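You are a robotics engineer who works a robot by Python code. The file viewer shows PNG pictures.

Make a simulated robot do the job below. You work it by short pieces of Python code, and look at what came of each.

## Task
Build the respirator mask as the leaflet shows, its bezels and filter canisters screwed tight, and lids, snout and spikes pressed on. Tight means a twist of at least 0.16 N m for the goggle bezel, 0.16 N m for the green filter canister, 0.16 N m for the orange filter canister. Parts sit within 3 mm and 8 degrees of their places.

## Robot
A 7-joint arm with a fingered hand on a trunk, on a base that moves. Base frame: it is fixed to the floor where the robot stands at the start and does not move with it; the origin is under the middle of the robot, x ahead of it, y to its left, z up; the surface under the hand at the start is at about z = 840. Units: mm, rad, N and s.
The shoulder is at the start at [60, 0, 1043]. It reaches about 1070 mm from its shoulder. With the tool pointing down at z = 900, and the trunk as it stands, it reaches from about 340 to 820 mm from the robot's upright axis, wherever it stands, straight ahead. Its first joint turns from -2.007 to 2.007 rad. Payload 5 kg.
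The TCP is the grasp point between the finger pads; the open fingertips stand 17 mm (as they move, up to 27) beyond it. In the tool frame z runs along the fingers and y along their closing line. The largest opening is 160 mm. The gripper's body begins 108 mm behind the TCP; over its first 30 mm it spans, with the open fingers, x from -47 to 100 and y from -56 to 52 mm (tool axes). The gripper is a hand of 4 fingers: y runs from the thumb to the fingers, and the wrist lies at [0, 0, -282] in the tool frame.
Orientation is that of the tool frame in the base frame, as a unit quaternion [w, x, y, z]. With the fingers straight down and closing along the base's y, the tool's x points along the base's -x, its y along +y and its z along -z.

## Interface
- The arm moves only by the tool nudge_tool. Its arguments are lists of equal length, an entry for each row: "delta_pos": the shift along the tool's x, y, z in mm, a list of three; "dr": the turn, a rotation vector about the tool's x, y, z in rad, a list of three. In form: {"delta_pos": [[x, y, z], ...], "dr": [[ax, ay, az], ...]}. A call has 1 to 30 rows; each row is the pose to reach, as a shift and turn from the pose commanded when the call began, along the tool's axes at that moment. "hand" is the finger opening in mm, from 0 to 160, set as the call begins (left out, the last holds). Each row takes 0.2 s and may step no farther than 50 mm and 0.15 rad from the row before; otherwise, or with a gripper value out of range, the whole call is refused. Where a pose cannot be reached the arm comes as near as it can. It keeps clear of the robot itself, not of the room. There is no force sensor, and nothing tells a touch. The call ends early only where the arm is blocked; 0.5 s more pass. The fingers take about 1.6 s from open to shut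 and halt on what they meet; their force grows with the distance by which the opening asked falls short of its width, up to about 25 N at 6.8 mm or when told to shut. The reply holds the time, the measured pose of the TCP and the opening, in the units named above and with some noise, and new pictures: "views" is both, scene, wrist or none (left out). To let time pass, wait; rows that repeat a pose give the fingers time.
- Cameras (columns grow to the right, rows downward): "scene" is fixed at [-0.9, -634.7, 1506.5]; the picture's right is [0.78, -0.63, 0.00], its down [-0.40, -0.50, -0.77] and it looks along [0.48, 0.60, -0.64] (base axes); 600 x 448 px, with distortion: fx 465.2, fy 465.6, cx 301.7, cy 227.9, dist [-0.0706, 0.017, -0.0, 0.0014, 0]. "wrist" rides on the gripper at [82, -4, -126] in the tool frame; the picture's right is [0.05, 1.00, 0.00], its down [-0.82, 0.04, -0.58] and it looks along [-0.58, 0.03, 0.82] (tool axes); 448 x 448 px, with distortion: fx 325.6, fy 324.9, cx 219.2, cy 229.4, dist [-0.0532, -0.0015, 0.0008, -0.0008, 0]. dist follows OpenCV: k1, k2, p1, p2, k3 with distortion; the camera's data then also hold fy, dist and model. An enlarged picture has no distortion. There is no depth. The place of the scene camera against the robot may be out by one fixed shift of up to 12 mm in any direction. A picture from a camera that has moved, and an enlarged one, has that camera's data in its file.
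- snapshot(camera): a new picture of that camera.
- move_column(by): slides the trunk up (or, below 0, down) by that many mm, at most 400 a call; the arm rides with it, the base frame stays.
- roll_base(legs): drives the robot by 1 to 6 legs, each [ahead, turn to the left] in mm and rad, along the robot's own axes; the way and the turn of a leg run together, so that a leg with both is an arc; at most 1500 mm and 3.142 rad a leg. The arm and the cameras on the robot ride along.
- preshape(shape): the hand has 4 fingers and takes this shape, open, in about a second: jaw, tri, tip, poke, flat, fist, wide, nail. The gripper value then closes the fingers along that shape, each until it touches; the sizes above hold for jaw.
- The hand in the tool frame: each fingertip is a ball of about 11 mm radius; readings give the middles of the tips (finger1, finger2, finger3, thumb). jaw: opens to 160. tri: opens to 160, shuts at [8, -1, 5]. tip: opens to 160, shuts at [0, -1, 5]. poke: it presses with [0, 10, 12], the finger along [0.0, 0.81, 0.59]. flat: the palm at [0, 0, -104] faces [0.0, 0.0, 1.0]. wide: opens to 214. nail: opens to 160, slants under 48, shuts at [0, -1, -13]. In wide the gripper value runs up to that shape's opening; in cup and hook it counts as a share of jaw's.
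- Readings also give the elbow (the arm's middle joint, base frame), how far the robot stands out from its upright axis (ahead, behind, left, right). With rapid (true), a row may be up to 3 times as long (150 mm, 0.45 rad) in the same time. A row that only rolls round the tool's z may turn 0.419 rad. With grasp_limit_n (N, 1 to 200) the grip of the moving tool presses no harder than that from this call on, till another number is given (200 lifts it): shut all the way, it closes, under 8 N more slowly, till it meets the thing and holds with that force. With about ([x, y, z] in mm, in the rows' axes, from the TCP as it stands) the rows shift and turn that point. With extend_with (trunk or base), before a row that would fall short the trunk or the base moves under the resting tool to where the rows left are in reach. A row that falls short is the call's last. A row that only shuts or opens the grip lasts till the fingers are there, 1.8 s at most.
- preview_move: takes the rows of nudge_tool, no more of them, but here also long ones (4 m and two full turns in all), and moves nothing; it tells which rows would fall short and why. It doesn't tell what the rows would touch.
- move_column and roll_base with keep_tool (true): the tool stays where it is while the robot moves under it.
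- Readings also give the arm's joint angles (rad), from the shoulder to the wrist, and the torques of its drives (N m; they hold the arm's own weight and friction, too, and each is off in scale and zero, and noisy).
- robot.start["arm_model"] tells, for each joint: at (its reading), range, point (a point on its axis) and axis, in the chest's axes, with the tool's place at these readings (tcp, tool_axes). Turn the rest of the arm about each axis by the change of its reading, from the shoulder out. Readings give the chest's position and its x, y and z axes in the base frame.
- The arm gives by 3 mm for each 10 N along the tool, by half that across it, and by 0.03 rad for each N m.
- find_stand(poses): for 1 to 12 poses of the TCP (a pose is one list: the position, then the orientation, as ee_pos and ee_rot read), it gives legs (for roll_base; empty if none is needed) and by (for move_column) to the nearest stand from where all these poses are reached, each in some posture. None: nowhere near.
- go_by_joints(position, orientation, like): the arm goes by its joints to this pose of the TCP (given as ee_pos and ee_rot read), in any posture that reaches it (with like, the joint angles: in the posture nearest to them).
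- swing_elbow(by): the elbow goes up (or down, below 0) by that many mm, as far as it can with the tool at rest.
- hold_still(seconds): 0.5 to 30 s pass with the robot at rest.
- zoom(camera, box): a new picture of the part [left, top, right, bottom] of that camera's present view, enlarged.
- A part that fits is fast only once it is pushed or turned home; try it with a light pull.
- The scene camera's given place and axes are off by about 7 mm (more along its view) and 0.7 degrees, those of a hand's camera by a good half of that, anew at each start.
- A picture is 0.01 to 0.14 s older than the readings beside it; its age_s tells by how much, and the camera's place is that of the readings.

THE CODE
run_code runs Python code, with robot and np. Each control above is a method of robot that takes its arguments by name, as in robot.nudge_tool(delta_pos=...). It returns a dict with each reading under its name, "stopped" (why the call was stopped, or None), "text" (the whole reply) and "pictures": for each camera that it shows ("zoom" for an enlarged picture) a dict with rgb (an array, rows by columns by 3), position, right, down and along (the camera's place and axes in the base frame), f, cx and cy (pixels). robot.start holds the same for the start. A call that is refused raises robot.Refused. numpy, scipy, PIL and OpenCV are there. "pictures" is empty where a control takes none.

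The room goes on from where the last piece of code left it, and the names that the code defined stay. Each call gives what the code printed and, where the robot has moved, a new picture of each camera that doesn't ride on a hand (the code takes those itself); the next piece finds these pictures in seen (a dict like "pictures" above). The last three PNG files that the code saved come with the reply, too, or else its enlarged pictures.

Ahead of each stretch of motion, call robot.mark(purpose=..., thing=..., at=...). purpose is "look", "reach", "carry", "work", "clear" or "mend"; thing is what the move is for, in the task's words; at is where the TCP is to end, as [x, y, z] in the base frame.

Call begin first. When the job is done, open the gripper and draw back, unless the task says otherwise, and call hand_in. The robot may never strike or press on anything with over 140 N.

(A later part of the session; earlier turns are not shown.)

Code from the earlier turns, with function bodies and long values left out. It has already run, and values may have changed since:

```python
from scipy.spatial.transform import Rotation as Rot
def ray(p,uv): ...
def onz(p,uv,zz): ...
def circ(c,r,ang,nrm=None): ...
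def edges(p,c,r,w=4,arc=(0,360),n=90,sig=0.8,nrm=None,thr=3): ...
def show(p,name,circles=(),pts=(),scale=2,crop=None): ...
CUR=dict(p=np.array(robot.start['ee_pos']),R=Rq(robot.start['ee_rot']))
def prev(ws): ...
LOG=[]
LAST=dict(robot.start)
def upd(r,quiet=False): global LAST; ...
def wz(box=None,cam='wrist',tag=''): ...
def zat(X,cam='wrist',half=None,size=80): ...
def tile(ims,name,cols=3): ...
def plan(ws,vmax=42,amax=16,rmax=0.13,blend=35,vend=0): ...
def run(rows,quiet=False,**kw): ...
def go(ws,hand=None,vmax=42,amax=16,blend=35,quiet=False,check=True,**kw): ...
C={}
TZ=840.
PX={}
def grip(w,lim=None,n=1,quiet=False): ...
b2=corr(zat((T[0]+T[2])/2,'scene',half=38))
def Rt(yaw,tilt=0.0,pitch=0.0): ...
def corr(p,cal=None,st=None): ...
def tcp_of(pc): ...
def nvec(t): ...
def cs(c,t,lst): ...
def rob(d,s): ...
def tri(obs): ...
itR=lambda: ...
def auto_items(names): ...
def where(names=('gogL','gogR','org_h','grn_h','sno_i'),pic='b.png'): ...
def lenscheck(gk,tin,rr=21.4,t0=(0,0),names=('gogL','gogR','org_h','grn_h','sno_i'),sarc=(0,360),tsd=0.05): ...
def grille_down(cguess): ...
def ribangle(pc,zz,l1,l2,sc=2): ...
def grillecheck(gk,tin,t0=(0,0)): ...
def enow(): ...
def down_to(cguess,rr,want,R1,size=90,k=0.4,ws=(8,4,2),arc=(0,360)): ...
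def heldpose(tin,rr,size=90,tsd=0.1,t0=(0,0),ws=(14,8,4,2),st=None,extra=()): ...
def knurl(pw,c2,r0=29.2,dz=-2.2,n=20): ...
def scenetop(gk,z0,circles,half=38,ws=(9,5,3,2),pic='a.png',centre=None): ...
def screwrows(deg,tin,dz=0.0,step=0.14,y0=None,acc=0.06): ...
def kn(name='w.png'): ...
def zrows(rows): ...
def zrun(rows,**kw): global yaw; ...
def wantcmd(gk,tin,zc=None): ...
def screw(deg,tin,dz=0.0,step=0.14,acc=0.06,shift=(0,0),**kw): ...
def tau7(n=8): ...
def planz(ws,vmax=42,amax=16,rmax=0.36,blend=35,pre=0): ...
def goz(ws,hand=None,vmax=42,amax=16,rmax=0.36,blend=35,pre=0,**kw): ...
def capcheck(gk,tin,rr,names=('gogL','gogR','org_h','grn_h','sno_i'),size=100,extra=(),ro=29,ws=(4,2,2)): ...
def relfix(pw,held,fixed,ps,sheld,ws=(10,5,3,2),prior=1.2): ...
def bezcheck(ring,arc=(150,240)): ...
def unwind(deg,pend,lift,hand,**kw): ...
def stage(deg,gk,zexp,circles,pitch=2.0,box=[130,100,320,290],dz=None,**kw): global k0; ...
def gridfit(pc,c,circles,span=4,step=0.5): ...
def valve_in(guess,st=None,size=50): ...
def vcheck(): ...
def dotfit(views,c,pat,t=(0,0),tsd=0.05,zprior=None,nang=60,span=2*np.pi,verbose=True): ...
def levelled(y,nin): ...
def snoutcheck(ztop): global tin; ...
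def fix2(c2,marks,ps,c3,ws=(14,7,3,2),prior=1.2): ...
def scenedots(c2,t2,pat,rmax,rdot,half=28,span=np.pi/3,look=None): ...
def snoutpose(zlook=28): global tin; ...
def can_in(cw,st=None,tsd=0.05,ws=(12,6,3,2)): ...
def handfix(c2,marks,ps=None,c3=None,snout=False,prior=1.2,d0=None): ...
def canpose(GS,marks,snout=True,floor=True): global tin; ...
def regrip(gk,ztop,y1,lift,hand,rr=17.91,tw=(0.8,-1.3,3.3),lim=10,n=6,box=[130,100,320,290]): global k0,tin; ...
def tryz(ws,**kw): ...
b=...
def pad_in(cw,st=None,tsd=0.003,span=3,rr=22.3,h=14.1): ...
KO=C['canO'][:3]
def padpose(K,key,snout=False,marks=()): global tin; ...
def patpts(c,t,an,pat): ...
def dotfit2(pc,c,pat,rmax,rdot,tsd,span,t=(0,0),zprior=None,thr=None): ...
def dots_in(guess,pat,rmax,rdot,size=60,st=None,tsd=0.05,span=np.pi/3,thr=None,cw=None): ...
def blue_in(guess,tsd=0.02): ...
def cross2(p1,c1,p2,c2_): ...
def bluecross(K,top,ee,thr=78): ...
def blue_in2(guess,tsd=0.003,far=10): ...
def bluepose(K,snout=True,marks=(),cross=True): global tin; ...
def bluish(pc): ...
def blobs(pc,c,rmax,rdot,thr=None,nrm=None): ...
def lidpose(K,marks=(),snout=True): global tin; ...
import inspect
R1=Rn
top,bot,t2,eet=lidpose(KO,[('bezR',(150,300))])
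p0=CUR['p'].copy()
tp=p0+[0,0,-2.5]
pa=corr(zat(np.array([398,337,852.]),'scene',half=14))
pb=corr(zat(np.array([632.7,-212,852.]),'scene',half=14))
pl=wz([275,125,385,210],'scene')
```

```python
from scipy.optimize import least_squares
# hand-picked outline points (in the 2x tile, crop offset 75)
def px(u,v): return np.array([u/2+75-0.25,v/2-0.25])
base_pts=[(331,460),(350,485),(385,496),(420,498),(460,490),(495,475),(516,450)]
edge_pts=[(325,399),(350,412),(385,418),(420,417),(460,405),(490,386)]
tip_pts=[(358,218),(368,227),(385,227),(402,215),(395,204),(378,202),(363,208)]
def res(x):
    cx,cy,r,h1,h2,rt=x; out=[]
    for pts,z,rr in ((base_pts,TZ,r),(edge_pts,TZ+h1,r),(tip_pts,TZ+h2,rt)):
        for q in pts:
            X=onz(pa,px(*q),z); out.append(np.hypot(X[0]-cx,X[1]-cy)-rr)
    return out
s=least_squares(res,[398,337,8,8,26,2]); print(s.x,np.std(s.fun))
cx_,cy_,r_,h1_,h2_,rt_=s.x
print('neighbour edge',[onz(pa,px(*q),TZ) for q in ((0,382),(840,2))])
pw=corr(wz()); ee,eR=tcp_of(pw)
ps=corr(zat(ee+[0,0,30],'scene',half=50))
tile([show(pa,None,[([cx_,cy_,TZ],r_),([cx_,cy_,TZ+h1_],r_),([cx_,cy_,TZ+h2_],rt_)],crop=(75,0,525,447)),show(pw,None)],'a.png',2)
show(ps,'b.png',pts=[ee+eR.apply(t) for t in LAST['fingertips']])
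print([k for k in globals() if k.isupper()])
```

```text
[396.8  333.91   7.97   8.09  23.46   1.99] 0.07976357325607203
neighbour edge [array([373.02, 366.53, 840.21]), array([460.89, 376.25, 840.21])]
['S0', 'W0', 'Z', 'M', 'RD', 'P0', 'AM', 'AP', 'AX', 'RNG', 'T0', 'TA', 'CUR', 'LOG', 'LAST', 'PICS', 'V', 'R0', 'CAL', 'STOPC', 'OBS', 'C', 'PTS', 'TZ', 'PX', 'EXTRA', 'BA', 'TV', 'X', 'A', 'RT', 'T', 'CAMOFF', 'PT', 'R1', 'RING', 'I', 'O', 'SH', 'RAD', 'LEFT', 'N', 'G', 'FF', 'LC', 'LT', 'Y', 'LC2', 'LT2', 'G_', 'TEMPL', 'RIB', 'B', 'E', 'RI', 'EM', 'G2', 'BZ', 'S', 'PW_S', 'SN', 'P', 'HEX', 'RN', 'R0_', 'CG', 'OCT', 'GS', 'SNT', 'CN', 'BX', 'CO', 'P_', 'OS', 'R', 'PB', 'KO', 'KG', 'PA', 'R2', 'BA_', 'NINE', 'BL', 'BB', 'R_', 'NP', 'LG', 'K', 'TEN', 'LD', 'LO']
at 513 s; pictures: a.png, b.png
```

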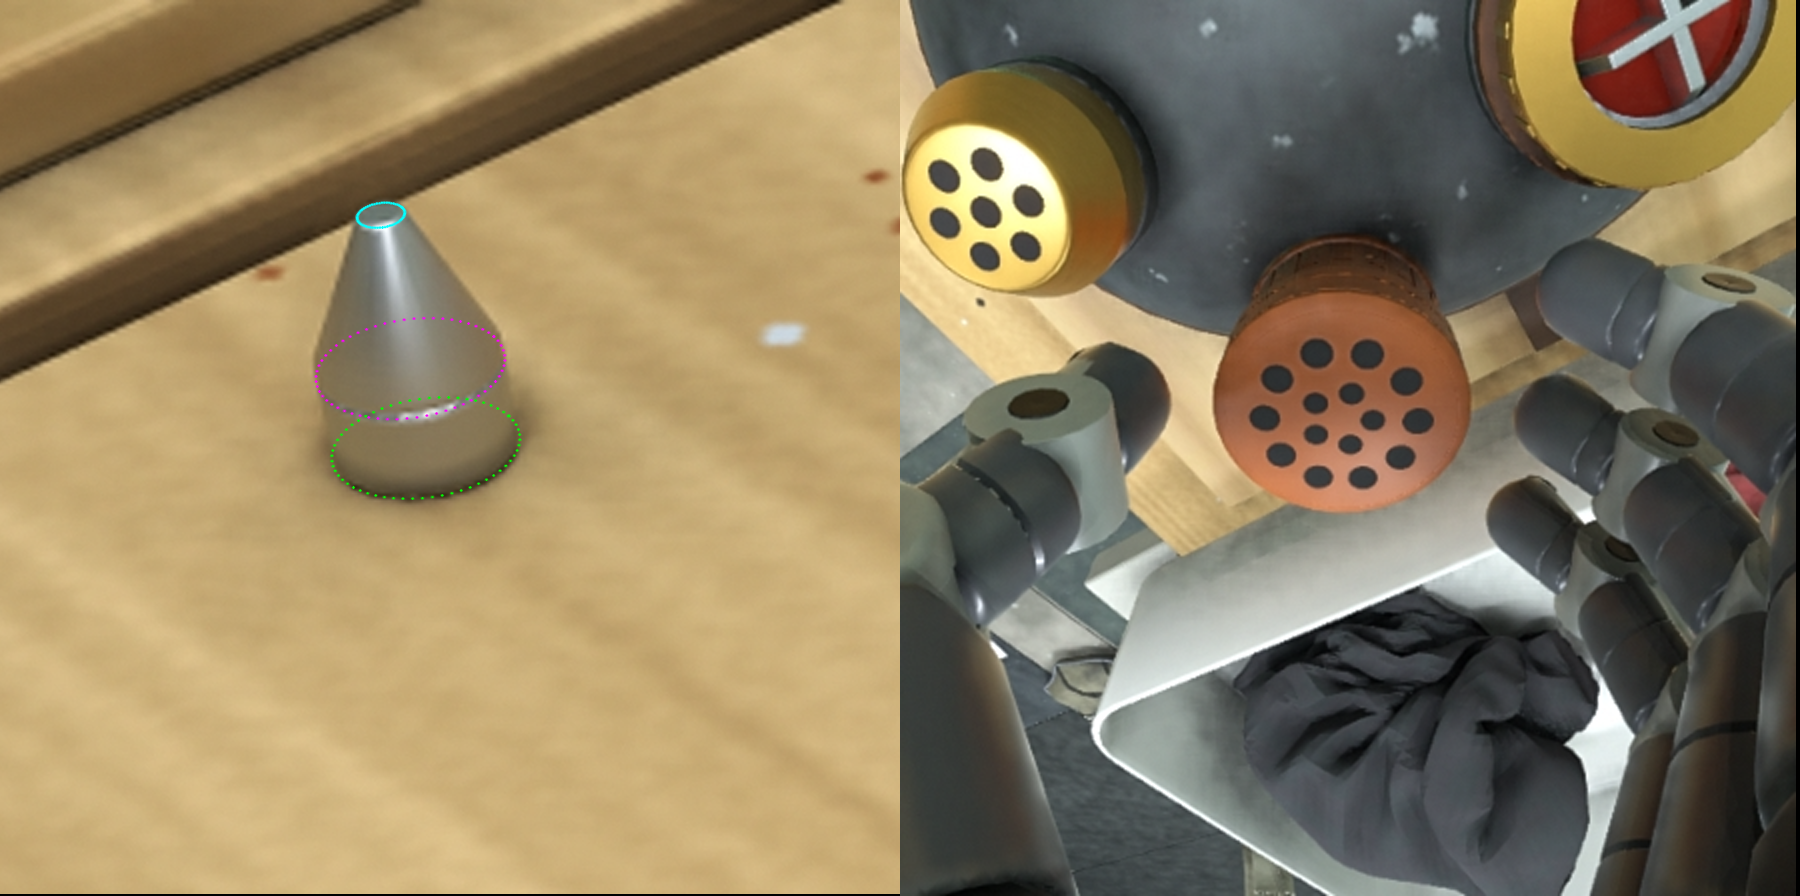

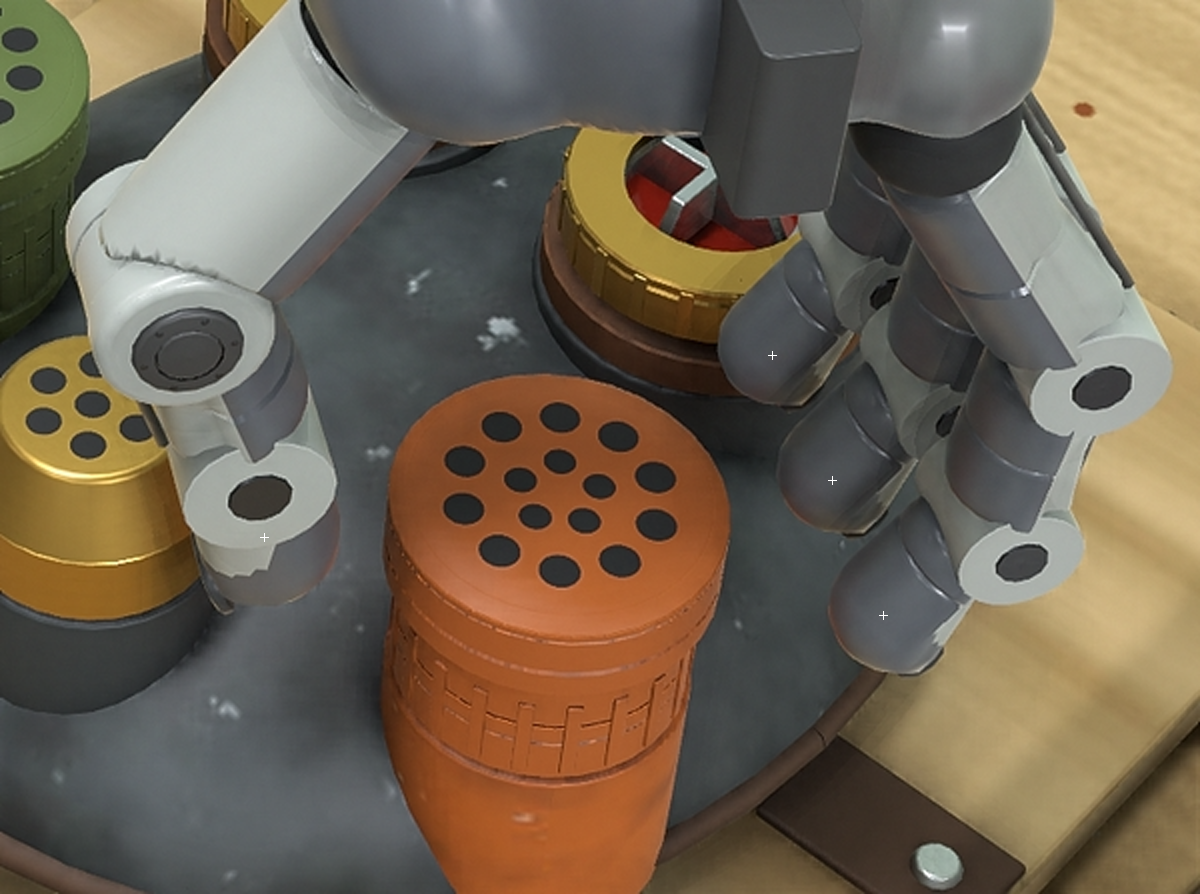

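```python
def tool_of(uw,us):
    X=tri([(pw,np.array(uw)/2),(ps,np.array(us)/2)]); X=X[0] if isinstance(X,tuple) else X
    return eR.inv().apply(np.array(X)-ee)
print('thumb knuckle',tool_of((139,402),(260,497)),'finger knuckle',tool_of((828,283),(1021,563)))
print(LAST['fingertips'])
print(type(LOG),len(LOG),type(LOG[0]))
for i,l in enumerate(LOG):
    d=l if isinstance(l,dict) else [x for x in l if isinstance(x,dict)][0]
    if d.get('shape') in ('tip','tri'):
        print(i,d.get('t'),d['shape'],d['grip_width'],d['ee_pos'],d['fingertips'])
print(PX.keys(),{k:PX[k] for k in ('pinL','pinR')},{k:C[k] for k in C if 'bez' in k or 'pin' in k or 'boss' in k})
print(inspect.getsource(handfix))
```

```text
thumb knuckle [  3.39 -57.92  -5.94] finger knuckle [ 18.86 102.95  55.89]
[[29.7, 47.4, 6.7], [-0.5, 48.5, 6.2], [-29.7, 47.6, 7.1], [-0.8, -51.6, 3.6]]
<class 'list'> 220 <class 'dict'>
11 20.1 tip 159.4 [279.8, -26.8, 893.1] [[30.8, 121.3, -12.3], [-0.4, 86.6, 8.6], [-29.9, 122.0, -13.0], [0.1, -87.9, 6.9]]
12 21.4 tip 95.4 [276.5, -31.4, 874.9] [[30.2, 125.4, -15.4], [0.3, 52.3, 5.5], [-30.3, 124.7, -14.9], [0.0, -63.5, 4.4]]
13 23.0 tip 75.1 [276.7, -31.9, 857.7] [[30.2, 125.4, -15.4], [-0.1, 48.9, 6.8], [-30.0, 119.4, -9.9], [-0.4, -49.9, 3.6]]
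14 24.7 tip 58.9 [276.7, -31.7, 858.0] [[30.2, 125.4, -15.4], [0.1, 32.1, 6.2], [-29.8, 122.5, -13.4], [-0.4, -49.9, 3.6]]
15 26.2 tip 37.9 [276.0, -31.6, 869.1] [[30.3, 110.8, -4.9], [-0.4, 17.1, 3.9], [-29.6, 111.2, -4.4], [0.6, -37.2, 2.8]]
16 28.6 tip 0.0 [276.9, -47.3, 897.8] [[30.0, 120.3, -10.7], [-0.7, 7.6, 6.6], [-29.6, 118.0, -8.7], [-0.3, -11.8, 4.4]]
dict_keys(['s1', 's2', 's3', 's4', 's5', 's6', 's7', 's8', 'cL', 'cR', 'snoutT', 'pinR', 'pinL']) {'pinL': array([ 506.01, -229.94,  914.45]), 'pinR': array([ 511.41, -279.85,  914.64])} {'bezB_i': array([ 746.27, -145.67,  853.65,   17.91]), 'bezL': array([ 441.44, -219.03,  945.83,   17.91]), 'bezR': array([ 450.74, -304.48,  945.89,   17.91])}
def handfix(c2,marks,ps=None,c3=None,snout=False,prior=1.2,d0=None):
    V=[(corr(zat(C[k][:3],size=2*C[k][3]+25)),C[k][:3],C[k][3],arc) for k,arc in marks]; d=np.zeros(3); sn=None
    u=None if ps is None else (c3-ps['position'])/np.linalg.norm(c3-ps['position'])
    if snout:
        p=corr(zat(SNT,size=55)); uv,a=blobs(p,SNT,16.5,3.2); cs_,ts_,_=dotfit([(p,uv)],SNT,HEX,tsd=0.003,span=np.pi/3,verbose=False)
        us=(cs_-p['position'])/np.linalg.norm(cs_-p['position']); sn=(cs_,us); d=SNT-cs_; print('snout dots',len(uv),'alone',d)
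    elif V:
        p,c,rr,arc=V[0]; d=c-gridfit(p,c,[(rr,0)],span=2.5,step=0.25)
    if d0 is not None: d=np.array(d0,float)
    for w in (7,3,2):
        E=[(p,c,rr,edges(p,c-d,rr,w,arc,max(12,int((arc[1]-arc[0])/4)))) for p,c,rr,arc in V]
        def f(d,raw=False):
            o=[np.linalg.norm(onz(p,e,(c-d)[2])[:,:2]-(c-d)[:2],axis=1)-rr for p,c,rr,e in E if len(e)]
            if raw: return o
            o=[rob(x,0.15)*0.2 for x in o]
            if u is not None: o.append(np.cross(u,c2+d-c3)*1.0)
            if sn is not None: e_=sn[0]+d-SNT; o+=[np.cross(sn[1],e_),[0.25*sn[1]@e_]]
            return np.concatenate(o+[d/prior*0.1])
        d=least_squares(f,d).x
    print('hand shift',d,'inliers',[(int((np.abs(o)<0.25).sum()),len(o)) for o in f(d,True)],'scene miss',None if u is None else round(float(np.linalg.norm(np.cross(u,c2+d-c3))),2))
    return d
at 513 s; pictures: none, as the robot has not moved
```

```python
SB=np.array([632.7,-212,TZ])
R2=Rt(-132,0.05)
p0=CUR['p'].copy()
tp=np.array([SB[0]+1,SB[1]+1.5,903.])
ws=[(p0+[0,0,42],R1),(np.array([585,-240,992.]),Rt(-130,0.04)),(tp+[0,0,35],R2),(tp,R2)]
rows=plan(ws,42,16)
print(len(rows),prev(rows)['text'])
for p,R in rows: print(np.round(p))
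t=prev([(tp-[0,0,47],R2)])['text']; print(t)
t=prev([(np.array([512,-279,917.]),Rt(-138,0.05))])['text']; print(t)
```

```text
12 every row is in reach
fingertips at the last pose, as now bent (base frame): [[688.0, -220.0, 900.0], [669.0, -243.0, 902.0], [648.0, -265.0, 901.0], [594.0, -176.0, 899.0]]
[ 367. -345.  973.]
[ 376. -341.  998.]
[ 411. -324.  999.]
[ 445. -307.  997.]
[ 480. -290.  996.]
[ 515. -274.  995.]
[ 550. -257.  993.]
[ 583. -240.  986.]
[ 610. -225.  964.]
[ 631. -212.  938.]
[ 634. -210.  915.]
[ 634. -210.  903.]
every row is in reach
fingertips at the last pose, as now bent (base frame): [[688.0, -220.0, 853.0], [669.0, -243.0, 855.0], [648.0, -265.0, 853.0], [593.0, -176.0, 852.0]]
every row is in reach
fingertips at the last pose, as now bent (base frame): [[565.0, -295.0, 915.0], [544.0, -316.0, 916.0], [521.0, -335.0, 915.0], [476.0, -241.0, 913.0]]
at 513 s; pictures: scene
```

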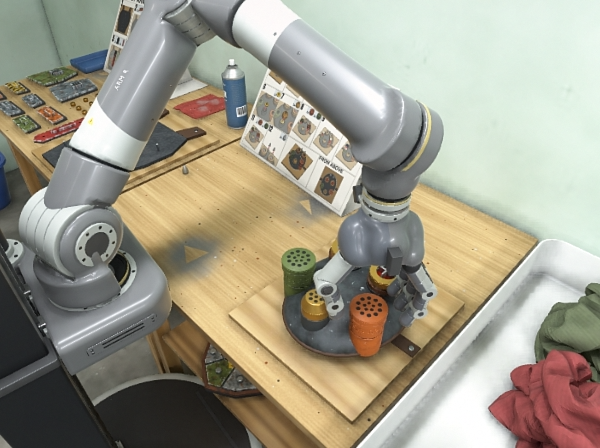

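```python
robot.mark(purpose='reach',thing='spike',at=[float(x) for x in tp])
r=go(ws,vmax=42)
R1=R2; yaw=-132
r=upd(robot.preshape(shape='tip'))
pw=corr(zat(SB+[0,0,10],size=50)); ps=corr(zat(SB+[0,0,10],'scene',half=14))
def spc(b,t=(0,0)):
    n=nvec(t); return [(np.array(b)+n*h,rr,n) for h,rr in ((0,8),(8,8),(23.5,2))]
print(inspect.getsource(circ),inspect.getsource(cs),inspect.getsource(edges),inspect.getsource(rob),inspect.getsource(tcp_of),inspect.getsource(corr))
tile([show(pw,None,[c[:2] for c in spc(SB)]),show(ps,None,[c[:2] for c in spc(SB)],crop=(75,0,525,447))],'a.png',2)
```

```text
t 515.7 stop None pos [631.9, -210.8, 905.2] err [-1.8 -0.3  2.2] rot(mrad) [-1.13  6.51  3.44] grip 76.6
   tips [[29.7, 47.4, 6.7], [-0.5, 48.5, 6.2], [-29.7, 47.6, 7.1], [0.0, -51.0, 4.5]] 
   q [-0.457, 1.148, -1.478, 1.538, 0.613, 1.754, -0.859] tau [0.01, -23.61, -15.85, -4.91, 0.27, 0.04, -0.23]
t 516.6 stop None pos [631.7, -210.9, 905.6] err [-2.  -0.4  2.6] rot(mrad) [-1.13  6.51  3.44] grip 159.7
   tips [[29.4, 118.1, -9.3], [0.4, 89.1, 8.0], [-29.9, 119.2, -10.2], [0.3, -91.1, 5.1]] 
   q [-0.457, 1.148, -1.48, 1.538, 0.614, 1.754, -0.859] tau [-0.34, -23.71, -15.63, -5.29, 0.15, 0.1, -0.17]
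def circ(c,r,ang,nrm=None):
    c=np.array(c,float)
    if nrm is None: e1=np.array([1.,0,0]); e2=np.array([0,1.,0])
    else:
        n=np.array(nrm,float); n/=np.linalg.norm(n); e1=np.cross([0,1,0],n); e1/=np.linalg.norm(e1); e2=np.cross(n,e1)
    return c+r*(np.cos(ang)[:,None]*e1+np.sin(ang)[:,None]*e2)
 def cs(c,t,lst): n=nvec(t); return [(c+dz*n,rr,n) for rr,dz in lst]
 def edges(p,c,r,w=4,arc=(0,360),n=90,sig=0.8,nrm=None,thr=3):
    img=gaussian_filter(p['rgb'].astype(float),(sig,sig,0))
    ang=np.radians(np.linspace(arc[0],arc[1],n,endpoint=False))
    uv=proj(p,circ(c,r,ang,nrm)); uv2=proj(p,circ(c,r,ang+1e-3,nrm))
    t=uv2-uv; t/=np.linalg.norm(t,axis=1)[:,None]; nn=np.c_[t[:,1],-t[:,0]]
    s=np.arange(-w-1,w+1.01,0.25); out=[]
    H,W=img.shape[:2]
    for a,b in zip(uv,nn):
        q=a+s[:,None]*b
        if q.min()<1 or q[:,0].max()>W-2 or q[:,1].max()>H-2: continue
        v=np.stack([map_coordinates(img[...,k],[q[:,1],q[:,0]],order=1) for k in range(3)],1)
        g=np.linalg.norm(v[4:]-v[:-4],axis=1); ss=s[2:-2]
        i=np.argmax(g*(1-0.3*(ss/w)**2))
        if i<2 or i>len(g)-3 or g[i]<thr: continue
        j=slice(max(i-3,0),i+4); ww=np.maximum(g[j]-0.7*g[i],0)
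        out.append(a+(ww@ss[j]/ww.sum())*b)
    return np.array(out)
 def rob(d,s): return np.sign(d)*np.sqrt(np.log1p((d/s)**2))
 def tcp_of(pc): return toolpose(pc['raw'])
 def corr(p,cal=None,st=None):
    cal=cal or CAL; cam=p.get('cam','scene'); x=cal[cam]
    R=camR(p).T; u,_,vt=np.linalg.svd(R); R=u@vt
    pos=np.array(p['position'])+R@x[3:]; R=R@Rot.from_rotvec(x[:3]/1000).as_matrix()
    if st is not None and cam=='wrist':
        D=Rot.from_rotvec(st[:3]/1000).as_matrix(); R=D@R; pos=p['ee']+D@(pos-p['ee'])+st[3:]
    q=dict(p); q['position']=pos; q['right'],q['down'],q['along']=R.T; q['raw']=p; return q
at 517 s; pictures: scene, a.png
```

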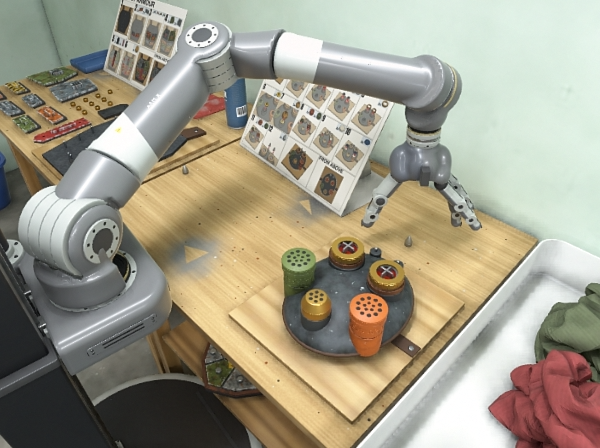

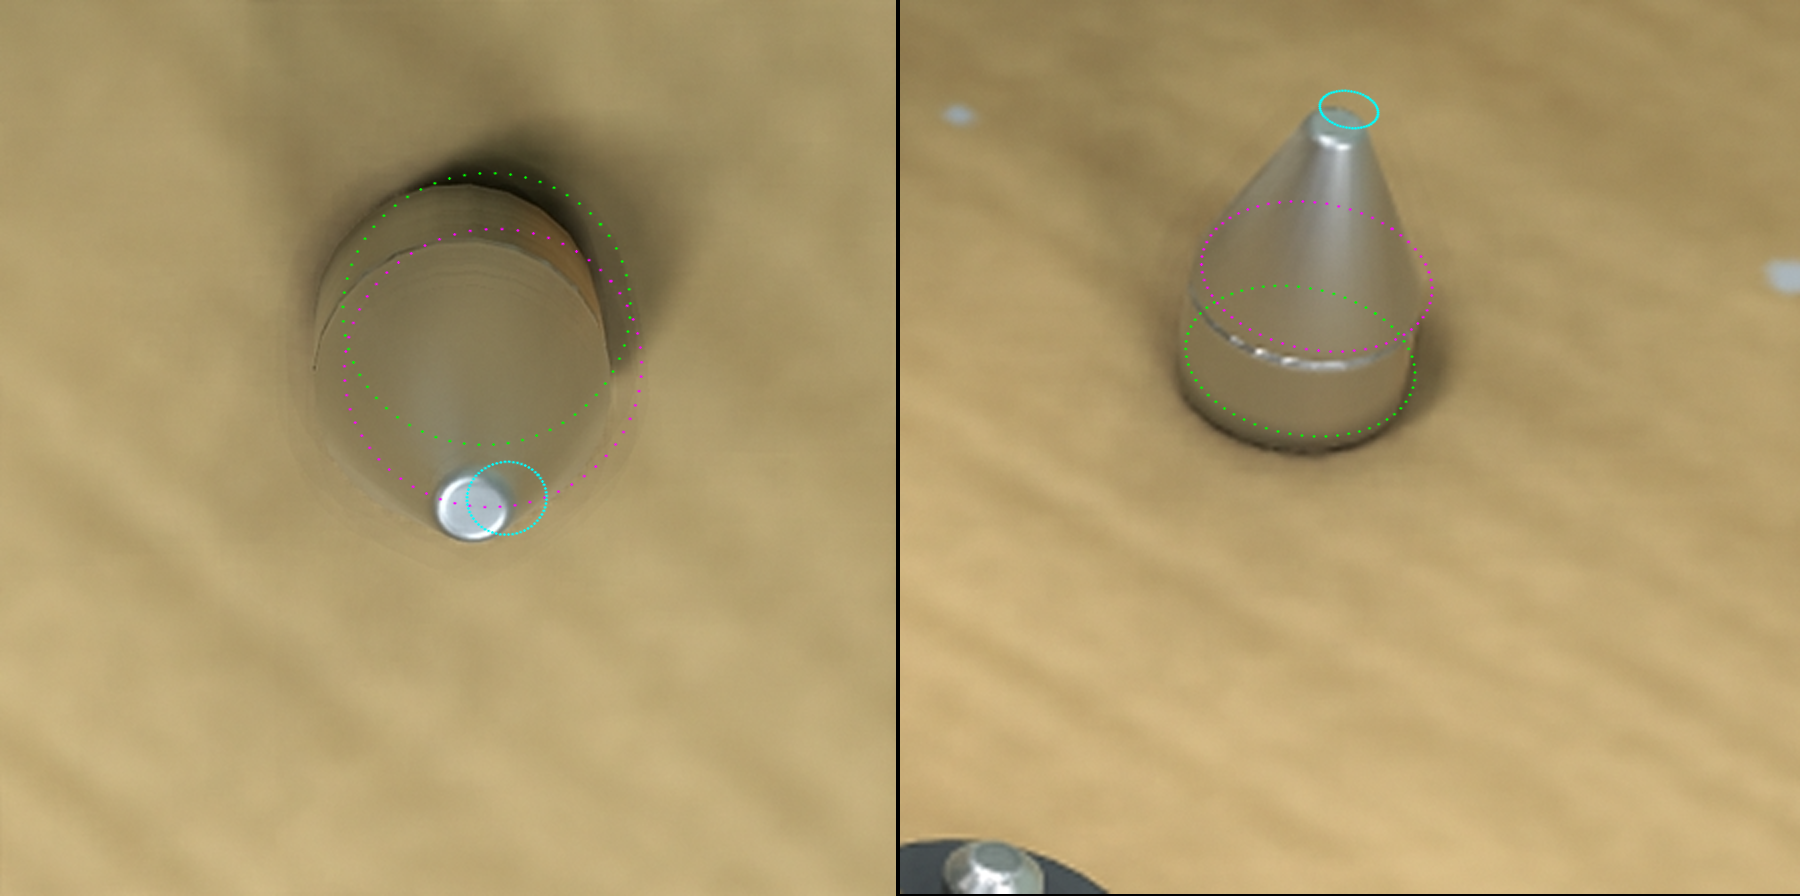

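```python
SPM=[(0.0,7.95),(8.1,8.0),(23.5,2.05)]
def spikefit(p,b0,t0=(0,0),zsd=0.3,tsd=0.01,ws=(14,7,4,3),arcs=(62,75,180),verbose=True,use=(0,1,2),zprior=None):
    x=np.r_[b0,t0].astype(float); z0=b0[2] if zprior is None else zprior
    az=np.degrees(np.arctan2(*(p['position']-b0)[[1,0]]))
    for w in ws:
        n=nvec(x[3:]); Es=[]
        for i in use:
            h,rr=SPM[i]; a=arcs[i]
            e=edges(p,x[:3]+n*h,rr,min(w,8) if i==2 else w,(az-a,az+a),36,nrm=n,thr=4)
            if len(e): Es.append((h,rr,np.array([ray(p,q) for q in e])))
        def f(x,raw=False):
            n=nvec(x[3:]); o=[]
            for h,rr,U in Es:
                c=x[:3]+n*h; s=((c-p['position'])@n)/(U@n); X=p['position']+U*s[:,None]
                o.append(np.linalg.norm(X-c,axis=1)-rr)
            if raw: return o
            return np.concatenate([rob(a,0.1) for a in o]+[[(x[2]-z0)/zsd*2],(x[3:]-np.array(t0))/tsd*2])
        x=least_squares(f,x).x
    if verbose: print('spike base',x[:3],'tilt deg',np.degrees(x[3:]),[(int((np.abs(o)<0.15).sum()),len(o),round(float(np.median(o)),2)) for o in f(x,True)])
    return x[:3],x[3:]
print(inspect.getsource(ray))
tipw=onz(pw,np.array([473,506])/2,TZ+23.5); print(tipw)
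b,t=spikefit(pw,np.r_[tipw[:2],TZ],zsd=0.1,tsd=0.1)
b,t=spikefit(pw,np.r_[tipw[:2],TZ],zsd=0.1,tsd=0.002)
tips=onz(ps,px(1337-900,126),TZ+23.5); print(tips)
b2,t2=spikefit(ps,np.r_[tips[:2],TZ],zsd=0.1,tsd=0.002,ws=(5,3))
ee,eR=tcp_of(pw); print('tool',eR.inv().apply(b-ee),'ee-cmd',ee-CUR['p'])
tile([show(pw,None,spc(b,t)),show(ps,None,spc(b2,t2),crop=(75,0,525,447))],'a.png',2)
```

```text
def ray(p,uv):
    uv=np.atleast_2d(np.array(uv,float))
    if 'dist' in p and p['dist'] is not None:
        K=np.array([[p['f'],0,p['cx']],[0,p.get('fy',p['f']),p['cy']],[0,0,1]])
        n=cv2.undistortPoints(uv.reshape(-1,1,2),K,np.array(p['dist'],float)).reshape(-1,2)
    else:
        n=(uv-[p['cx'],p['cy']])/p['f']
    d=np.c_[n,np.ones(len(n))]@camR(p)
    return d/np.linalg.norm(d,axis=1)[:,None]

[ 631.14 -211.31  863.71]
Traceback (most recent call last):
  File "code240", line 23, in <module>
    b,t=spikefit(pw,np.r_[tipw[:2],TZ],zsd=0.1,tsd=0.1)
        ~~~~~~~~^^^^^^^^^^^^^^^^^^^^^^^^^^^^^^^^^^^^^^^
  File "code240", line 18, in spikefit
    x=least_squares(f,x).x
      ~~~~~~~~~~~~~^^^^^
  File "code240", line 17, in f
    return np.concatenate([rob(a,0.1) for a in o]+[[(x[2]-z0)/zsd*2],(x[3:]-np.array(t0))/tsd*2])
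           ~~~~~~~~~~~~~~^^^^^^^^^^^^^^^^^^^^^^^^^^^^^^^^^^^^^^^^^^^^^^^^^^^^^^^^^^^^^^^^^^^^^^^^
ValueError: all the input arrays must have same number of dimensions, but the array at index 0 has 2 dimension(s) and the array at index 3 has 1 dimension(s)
at 517 s; pictures: none, as the robot has not moved
```

```python
def spikefit(p,b0,t0=(0,0),zsd=0.3,tsd=0.01,ws=(14,7,4,3),arcs=(62,75,180),verbose=True,use=(0,1,2),zprior=None):
    x=np.r_[b0,t0].astype(float); z0=b0[2] if zprior is None else zprior
    az=np.degrees(np.arctan2(*(p['position']-b0)[[1,0]]))
    for w in ws:
        n=nvec(x[3:]); Es=[]
        for i in use:
            h,rr=SPM[i]; a=arcs[i]
            e=edges(p,x[:3]+n*h,rr,min(w,8) if i==2 else w,(az-a,az+a),36,nrm=n,thr=4)
            if len(e): Es.append((h,rr,ray(p,e)))
        def f(x,raw=False):
            n=nvec(x[3:]); o=[]
            for h,rr,U in Es:
                c=x[:3]+n*h; s=((c-p['position'])@n)/(U@n); X=p['position']+U*s[:,None]
                o.append(np.linalg.norm(X-c,axis=1)-rr)
            if raw: return o
            return np.concatenate([rob(a,0.1) for a in o]+[[(x[2]-z0)/zsd*2],(x[3:]-np.array(t0))/tsd*2])
        x=least_squares(f,x).x
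    if verbose: print('spike base',x[:3],'tilt deg',np.degrees(x[3:]),[(int((np.abs(o)<0.15).sum()),len(o),round(float(np.median(o)),2)) for o in f(x,True)])
    return x[:3],x[3:]
b,t=spikefit(pw,np.r_[tipw[:2],TZ],zsd=0.1,tsd=0.1,ws=(6,4,3))
b,t=spikefit(pw,np.r_[tipw[:2],TZ],zsd=0.1,tsd=0.002,ws=(6,4,3))
tips=onz(ps,px(1337-900,126),TZ+23.5); print(tips)
b2,t2=spikefit(ps,np.r_[tips[:2],TZ],zsd=0.1,tsd=0.002,ws=(5,3))
ee,eR=tcp_of(pw); print('tool',eR.inv().apply(b-ee),'ee-cmd',ee-CUR['p'])
tile([show(pw,None,spc(b,t)),show(ps,None,spc(b2,t2),crop=(75,0,525,447))],'a.png',2)
```

```text
spike base [ 630.98 -211.33  840.21] tilt deg [0.76 0.37] [(31, 36, 0.0), (32, 36, -0.02), (18, 30, -0.09)]
spike base [ 631.04 -211.45  840.22] tilt deg [0.06 0.01] [(31, 36, 0.02), (31, 36, -0.02), (1, 17, -0.19)]
[ 630.69 -212.71  863.71]
spike base [ 630.43 -212.92  840.22] tilt deg [-0.01  0.05] [(33, 36, 0.04), (22, 35, -0.01), (23, 36, 0.0)]
tool [-1.61 -3.31 64.27] ee-cmd [-1.19  0.17  1.57]
at 517 s; pictures: a.png
```

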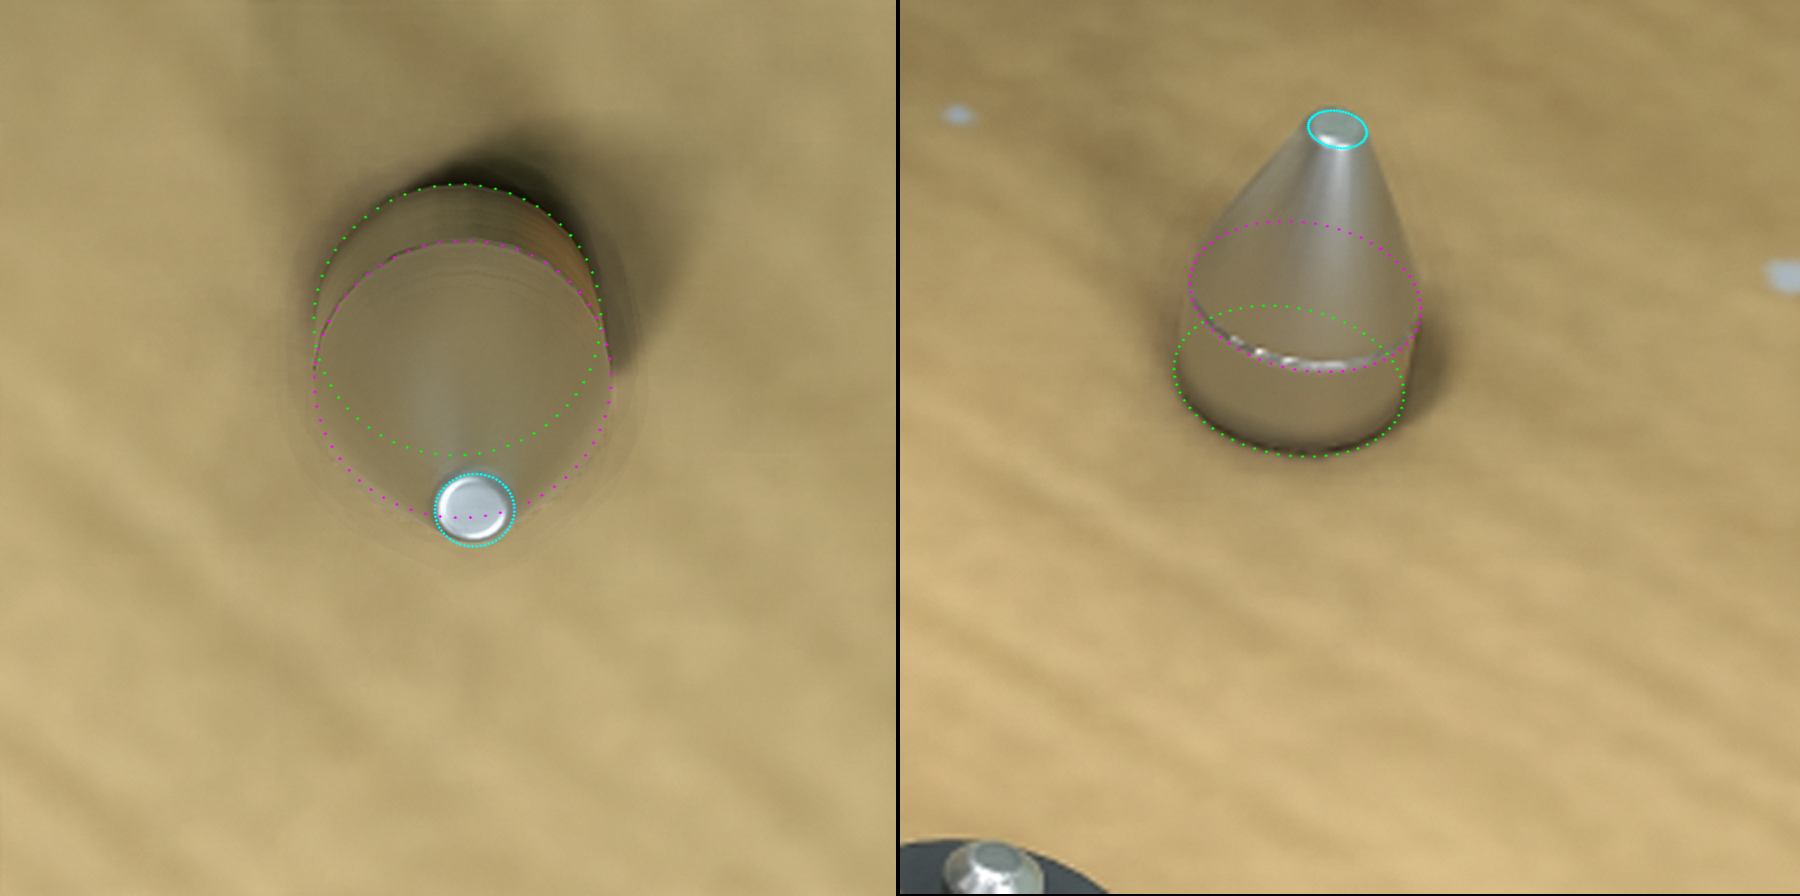

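```python
SPM[2]=(23.35,1.85)
R2=Rt(-132,0.025)
wantS=np.array([0.5,-1.3,19.3])
newtrue=b-R2.apply(wantS)
d=newtrue-ee; print(d)
tp=CUR['p']+d*[0.85,0.85,1]
robot.mark(purpose='reach',thing='spike',at=[float(x) for x in tp])
p0=CUR['p'].copy()
from scipy.spatial.transform import Slerp
sl=Slerp([0,1],Rot.concatenate([R1,R2]))
r=run([(p0+(tp-p0)*f,sl(f)) for f in (0.06,0.2,0.42,0.66,0.85,0.96,1.0)],hand=32.0,grasp_limit_n=8)
R1=R2
pw=corr(zat(b+[0,0,10],size=70)); ee,eR=tcp_of(pw)
b,t=spikefit(pw,b,zsd=0.1,tsd=0.002,ws=(14,8,4,3))
print('tool',eR.inv().apply(b-ee),'ee-cmd',ee-CUR['p'])
ps=corr(zat(SB+[0,0,14],'scene',half=18))
tile([show(pw,None,spc(b,t),pts=[ee+eR.apply(q) for q in LAST['fingertips']]),show(ps,None,spc(b2,t2),crop=(75,0,525,447))],'a.png',2)
```

```text
[ -1.19  -2.04 -45.02]
t 518.5 stop None pos [631.3, -213.0, 860.3] err [-1.39 -0.76  2.32] rot(mrad) [-2.78  3.36  2.7 ] grip 52.7
   tips [[29.2, 125.2, -15.1], [-0.3, 28.8, 6.4], [-30.4, 125.4, -15.4], [0.0, -47.9, 4.0]] 
   q [-0.438, 1.213, -1.436, 1.553, 0.689, 1.712, -0.862] tau [-0.77, -24.27, -15.82, -4.3, 0.23, 0.05, -0.25]
spike base [ 630.26 -211.58  840.21] tilt deg [-0.02  0.02] [(29, 36, -0.04), (12, 31, 0.16), (22, 36, -0.12)]
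tool [ 0.4  -2.07 18.47] ee-cmd [-1.43 -0.59  0.75]
at 519 s; pictures: scene, a.png
```

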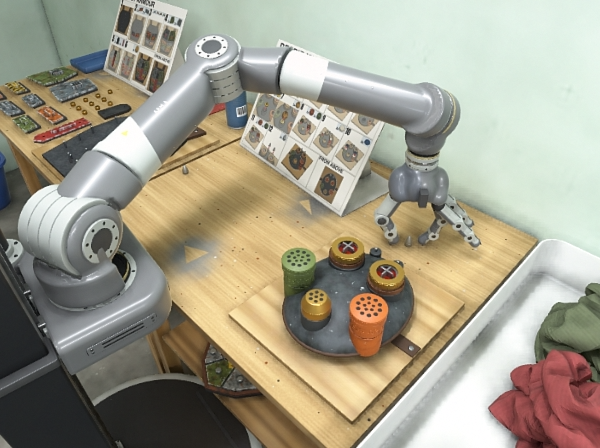

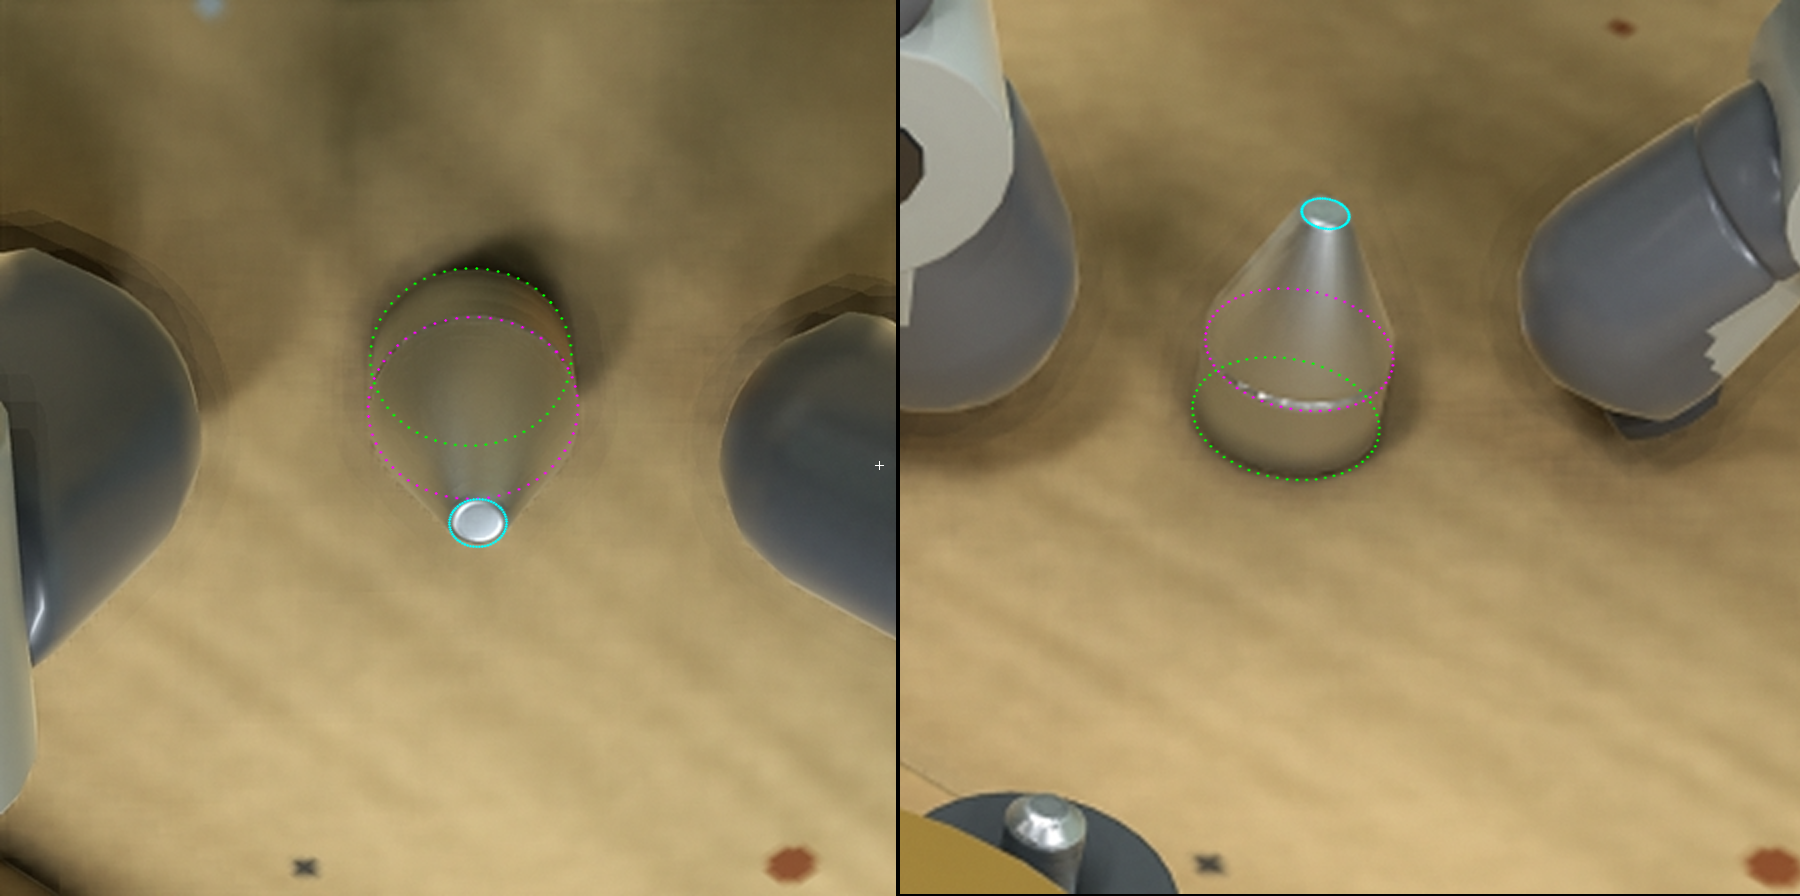

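```python
rr=robot.snapshot(camera='wrist'); print({k:rr[k] for k in ('ee_pos','grip_width','fingertips') if k in rr})
pw=corr(zat(b+[0,0,10],size=70)); ee,eR=tcp_of(pw)
b,t=spikefit(pw,b,zsd=0.1,tsd=0.002,ws=(14,8,4,3))
print('tool',eR.inv().apply(b-ee),'ee-cmd',ee-CUR['p'])
ps=corr(zat(SB+[0,0,14],'scene',half=22))
tile([show(pw,None,spc(b,t),pts=[ee+eR.apply(q) for q in rr.get('fingertips',[])]),show(ps,None,spc(b2,t2),crop=(75,0,525,447))],'a.png',2)
```

```text
{}
spike base [ 630.27 -211.55  840.2 ] tilt deg [-0.02  0.01] [(29, 36, -0.03), (15, 28, 0.14), (22, 36, -0.11)]
tool [ 0.43 -2.08 18.48] ee-cmd [-1.43 -0.59  0.75]
at 519 s; pictures: a.png
```

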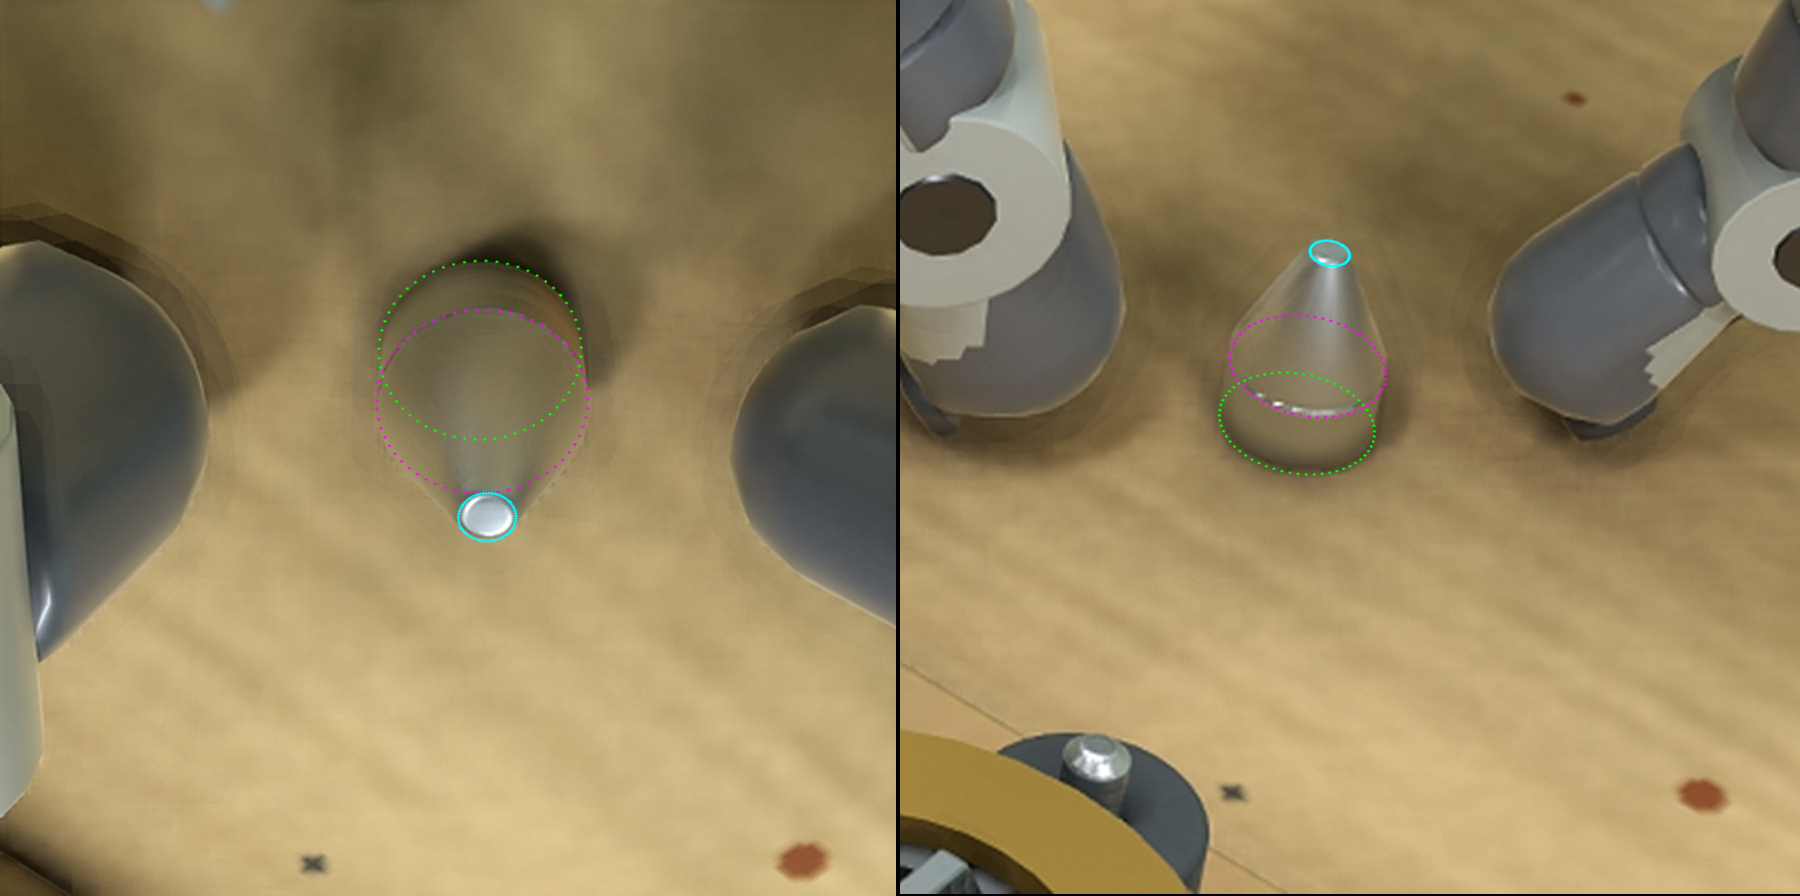

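```python
tp=CUR['p']+[0,0,0.9]
robot.mark(purpose='reach',thing='spike',at=[float(x) for x in tp])
r=run([(tp,R1)]*4,hand=0.0,grasp_limit_n=8)
pw=corr(zat(b+[0,0,10],size=55)); ee,eR=tcp_of(pw)
b,t=spikefit(pw,b,zsd=0.3,tsd=0.05,ws=(14,8,4,3))
print('tool',eR.inv().apply(b-ee),'ee-cmd',ee-CUR['p'])
ps=corr(zat(SB+[0,0,14],'scene',half=16))
tile([show(pw,None,spc(b,t),pts=[ee+eR.apply(q) for q in LAST['fingertips']]),show(ps,None,spc(b2,t2),crop=(75,0,525,447))],'a.png',2)
```

```text
t 521.6 stop None pos [631.1, -212.9, 861.7] err [-1.59 -0.66  2.82] rot(mrad) [-4.61  2.55  2.69] grip 9.0
   tips [[30.1, 106.4, -1.1], [0.0, 10.1, 6.5], [-30.6, 98.5, 2.6], [0.4, -19.1, 4.4]] 
   q [-0.44, 1.211, -1.436, 1.557, 0.688, 1.71, -0.864] tau [0.57, -24.02, -15.45, -4.31, 0.18, 0.12, -0.21]
spike base [ 629.4  -209.64  840.21] tilt deg [0.94 0.58] [(36, 36, -0.01), (8, 25, 0.18), (25, 36, -0.07)]
tool [-0.39 -3.54 20.73] ee-cmd [-0.71  0.97  2.14]
at 522 s; pictures: scene, a.png
```

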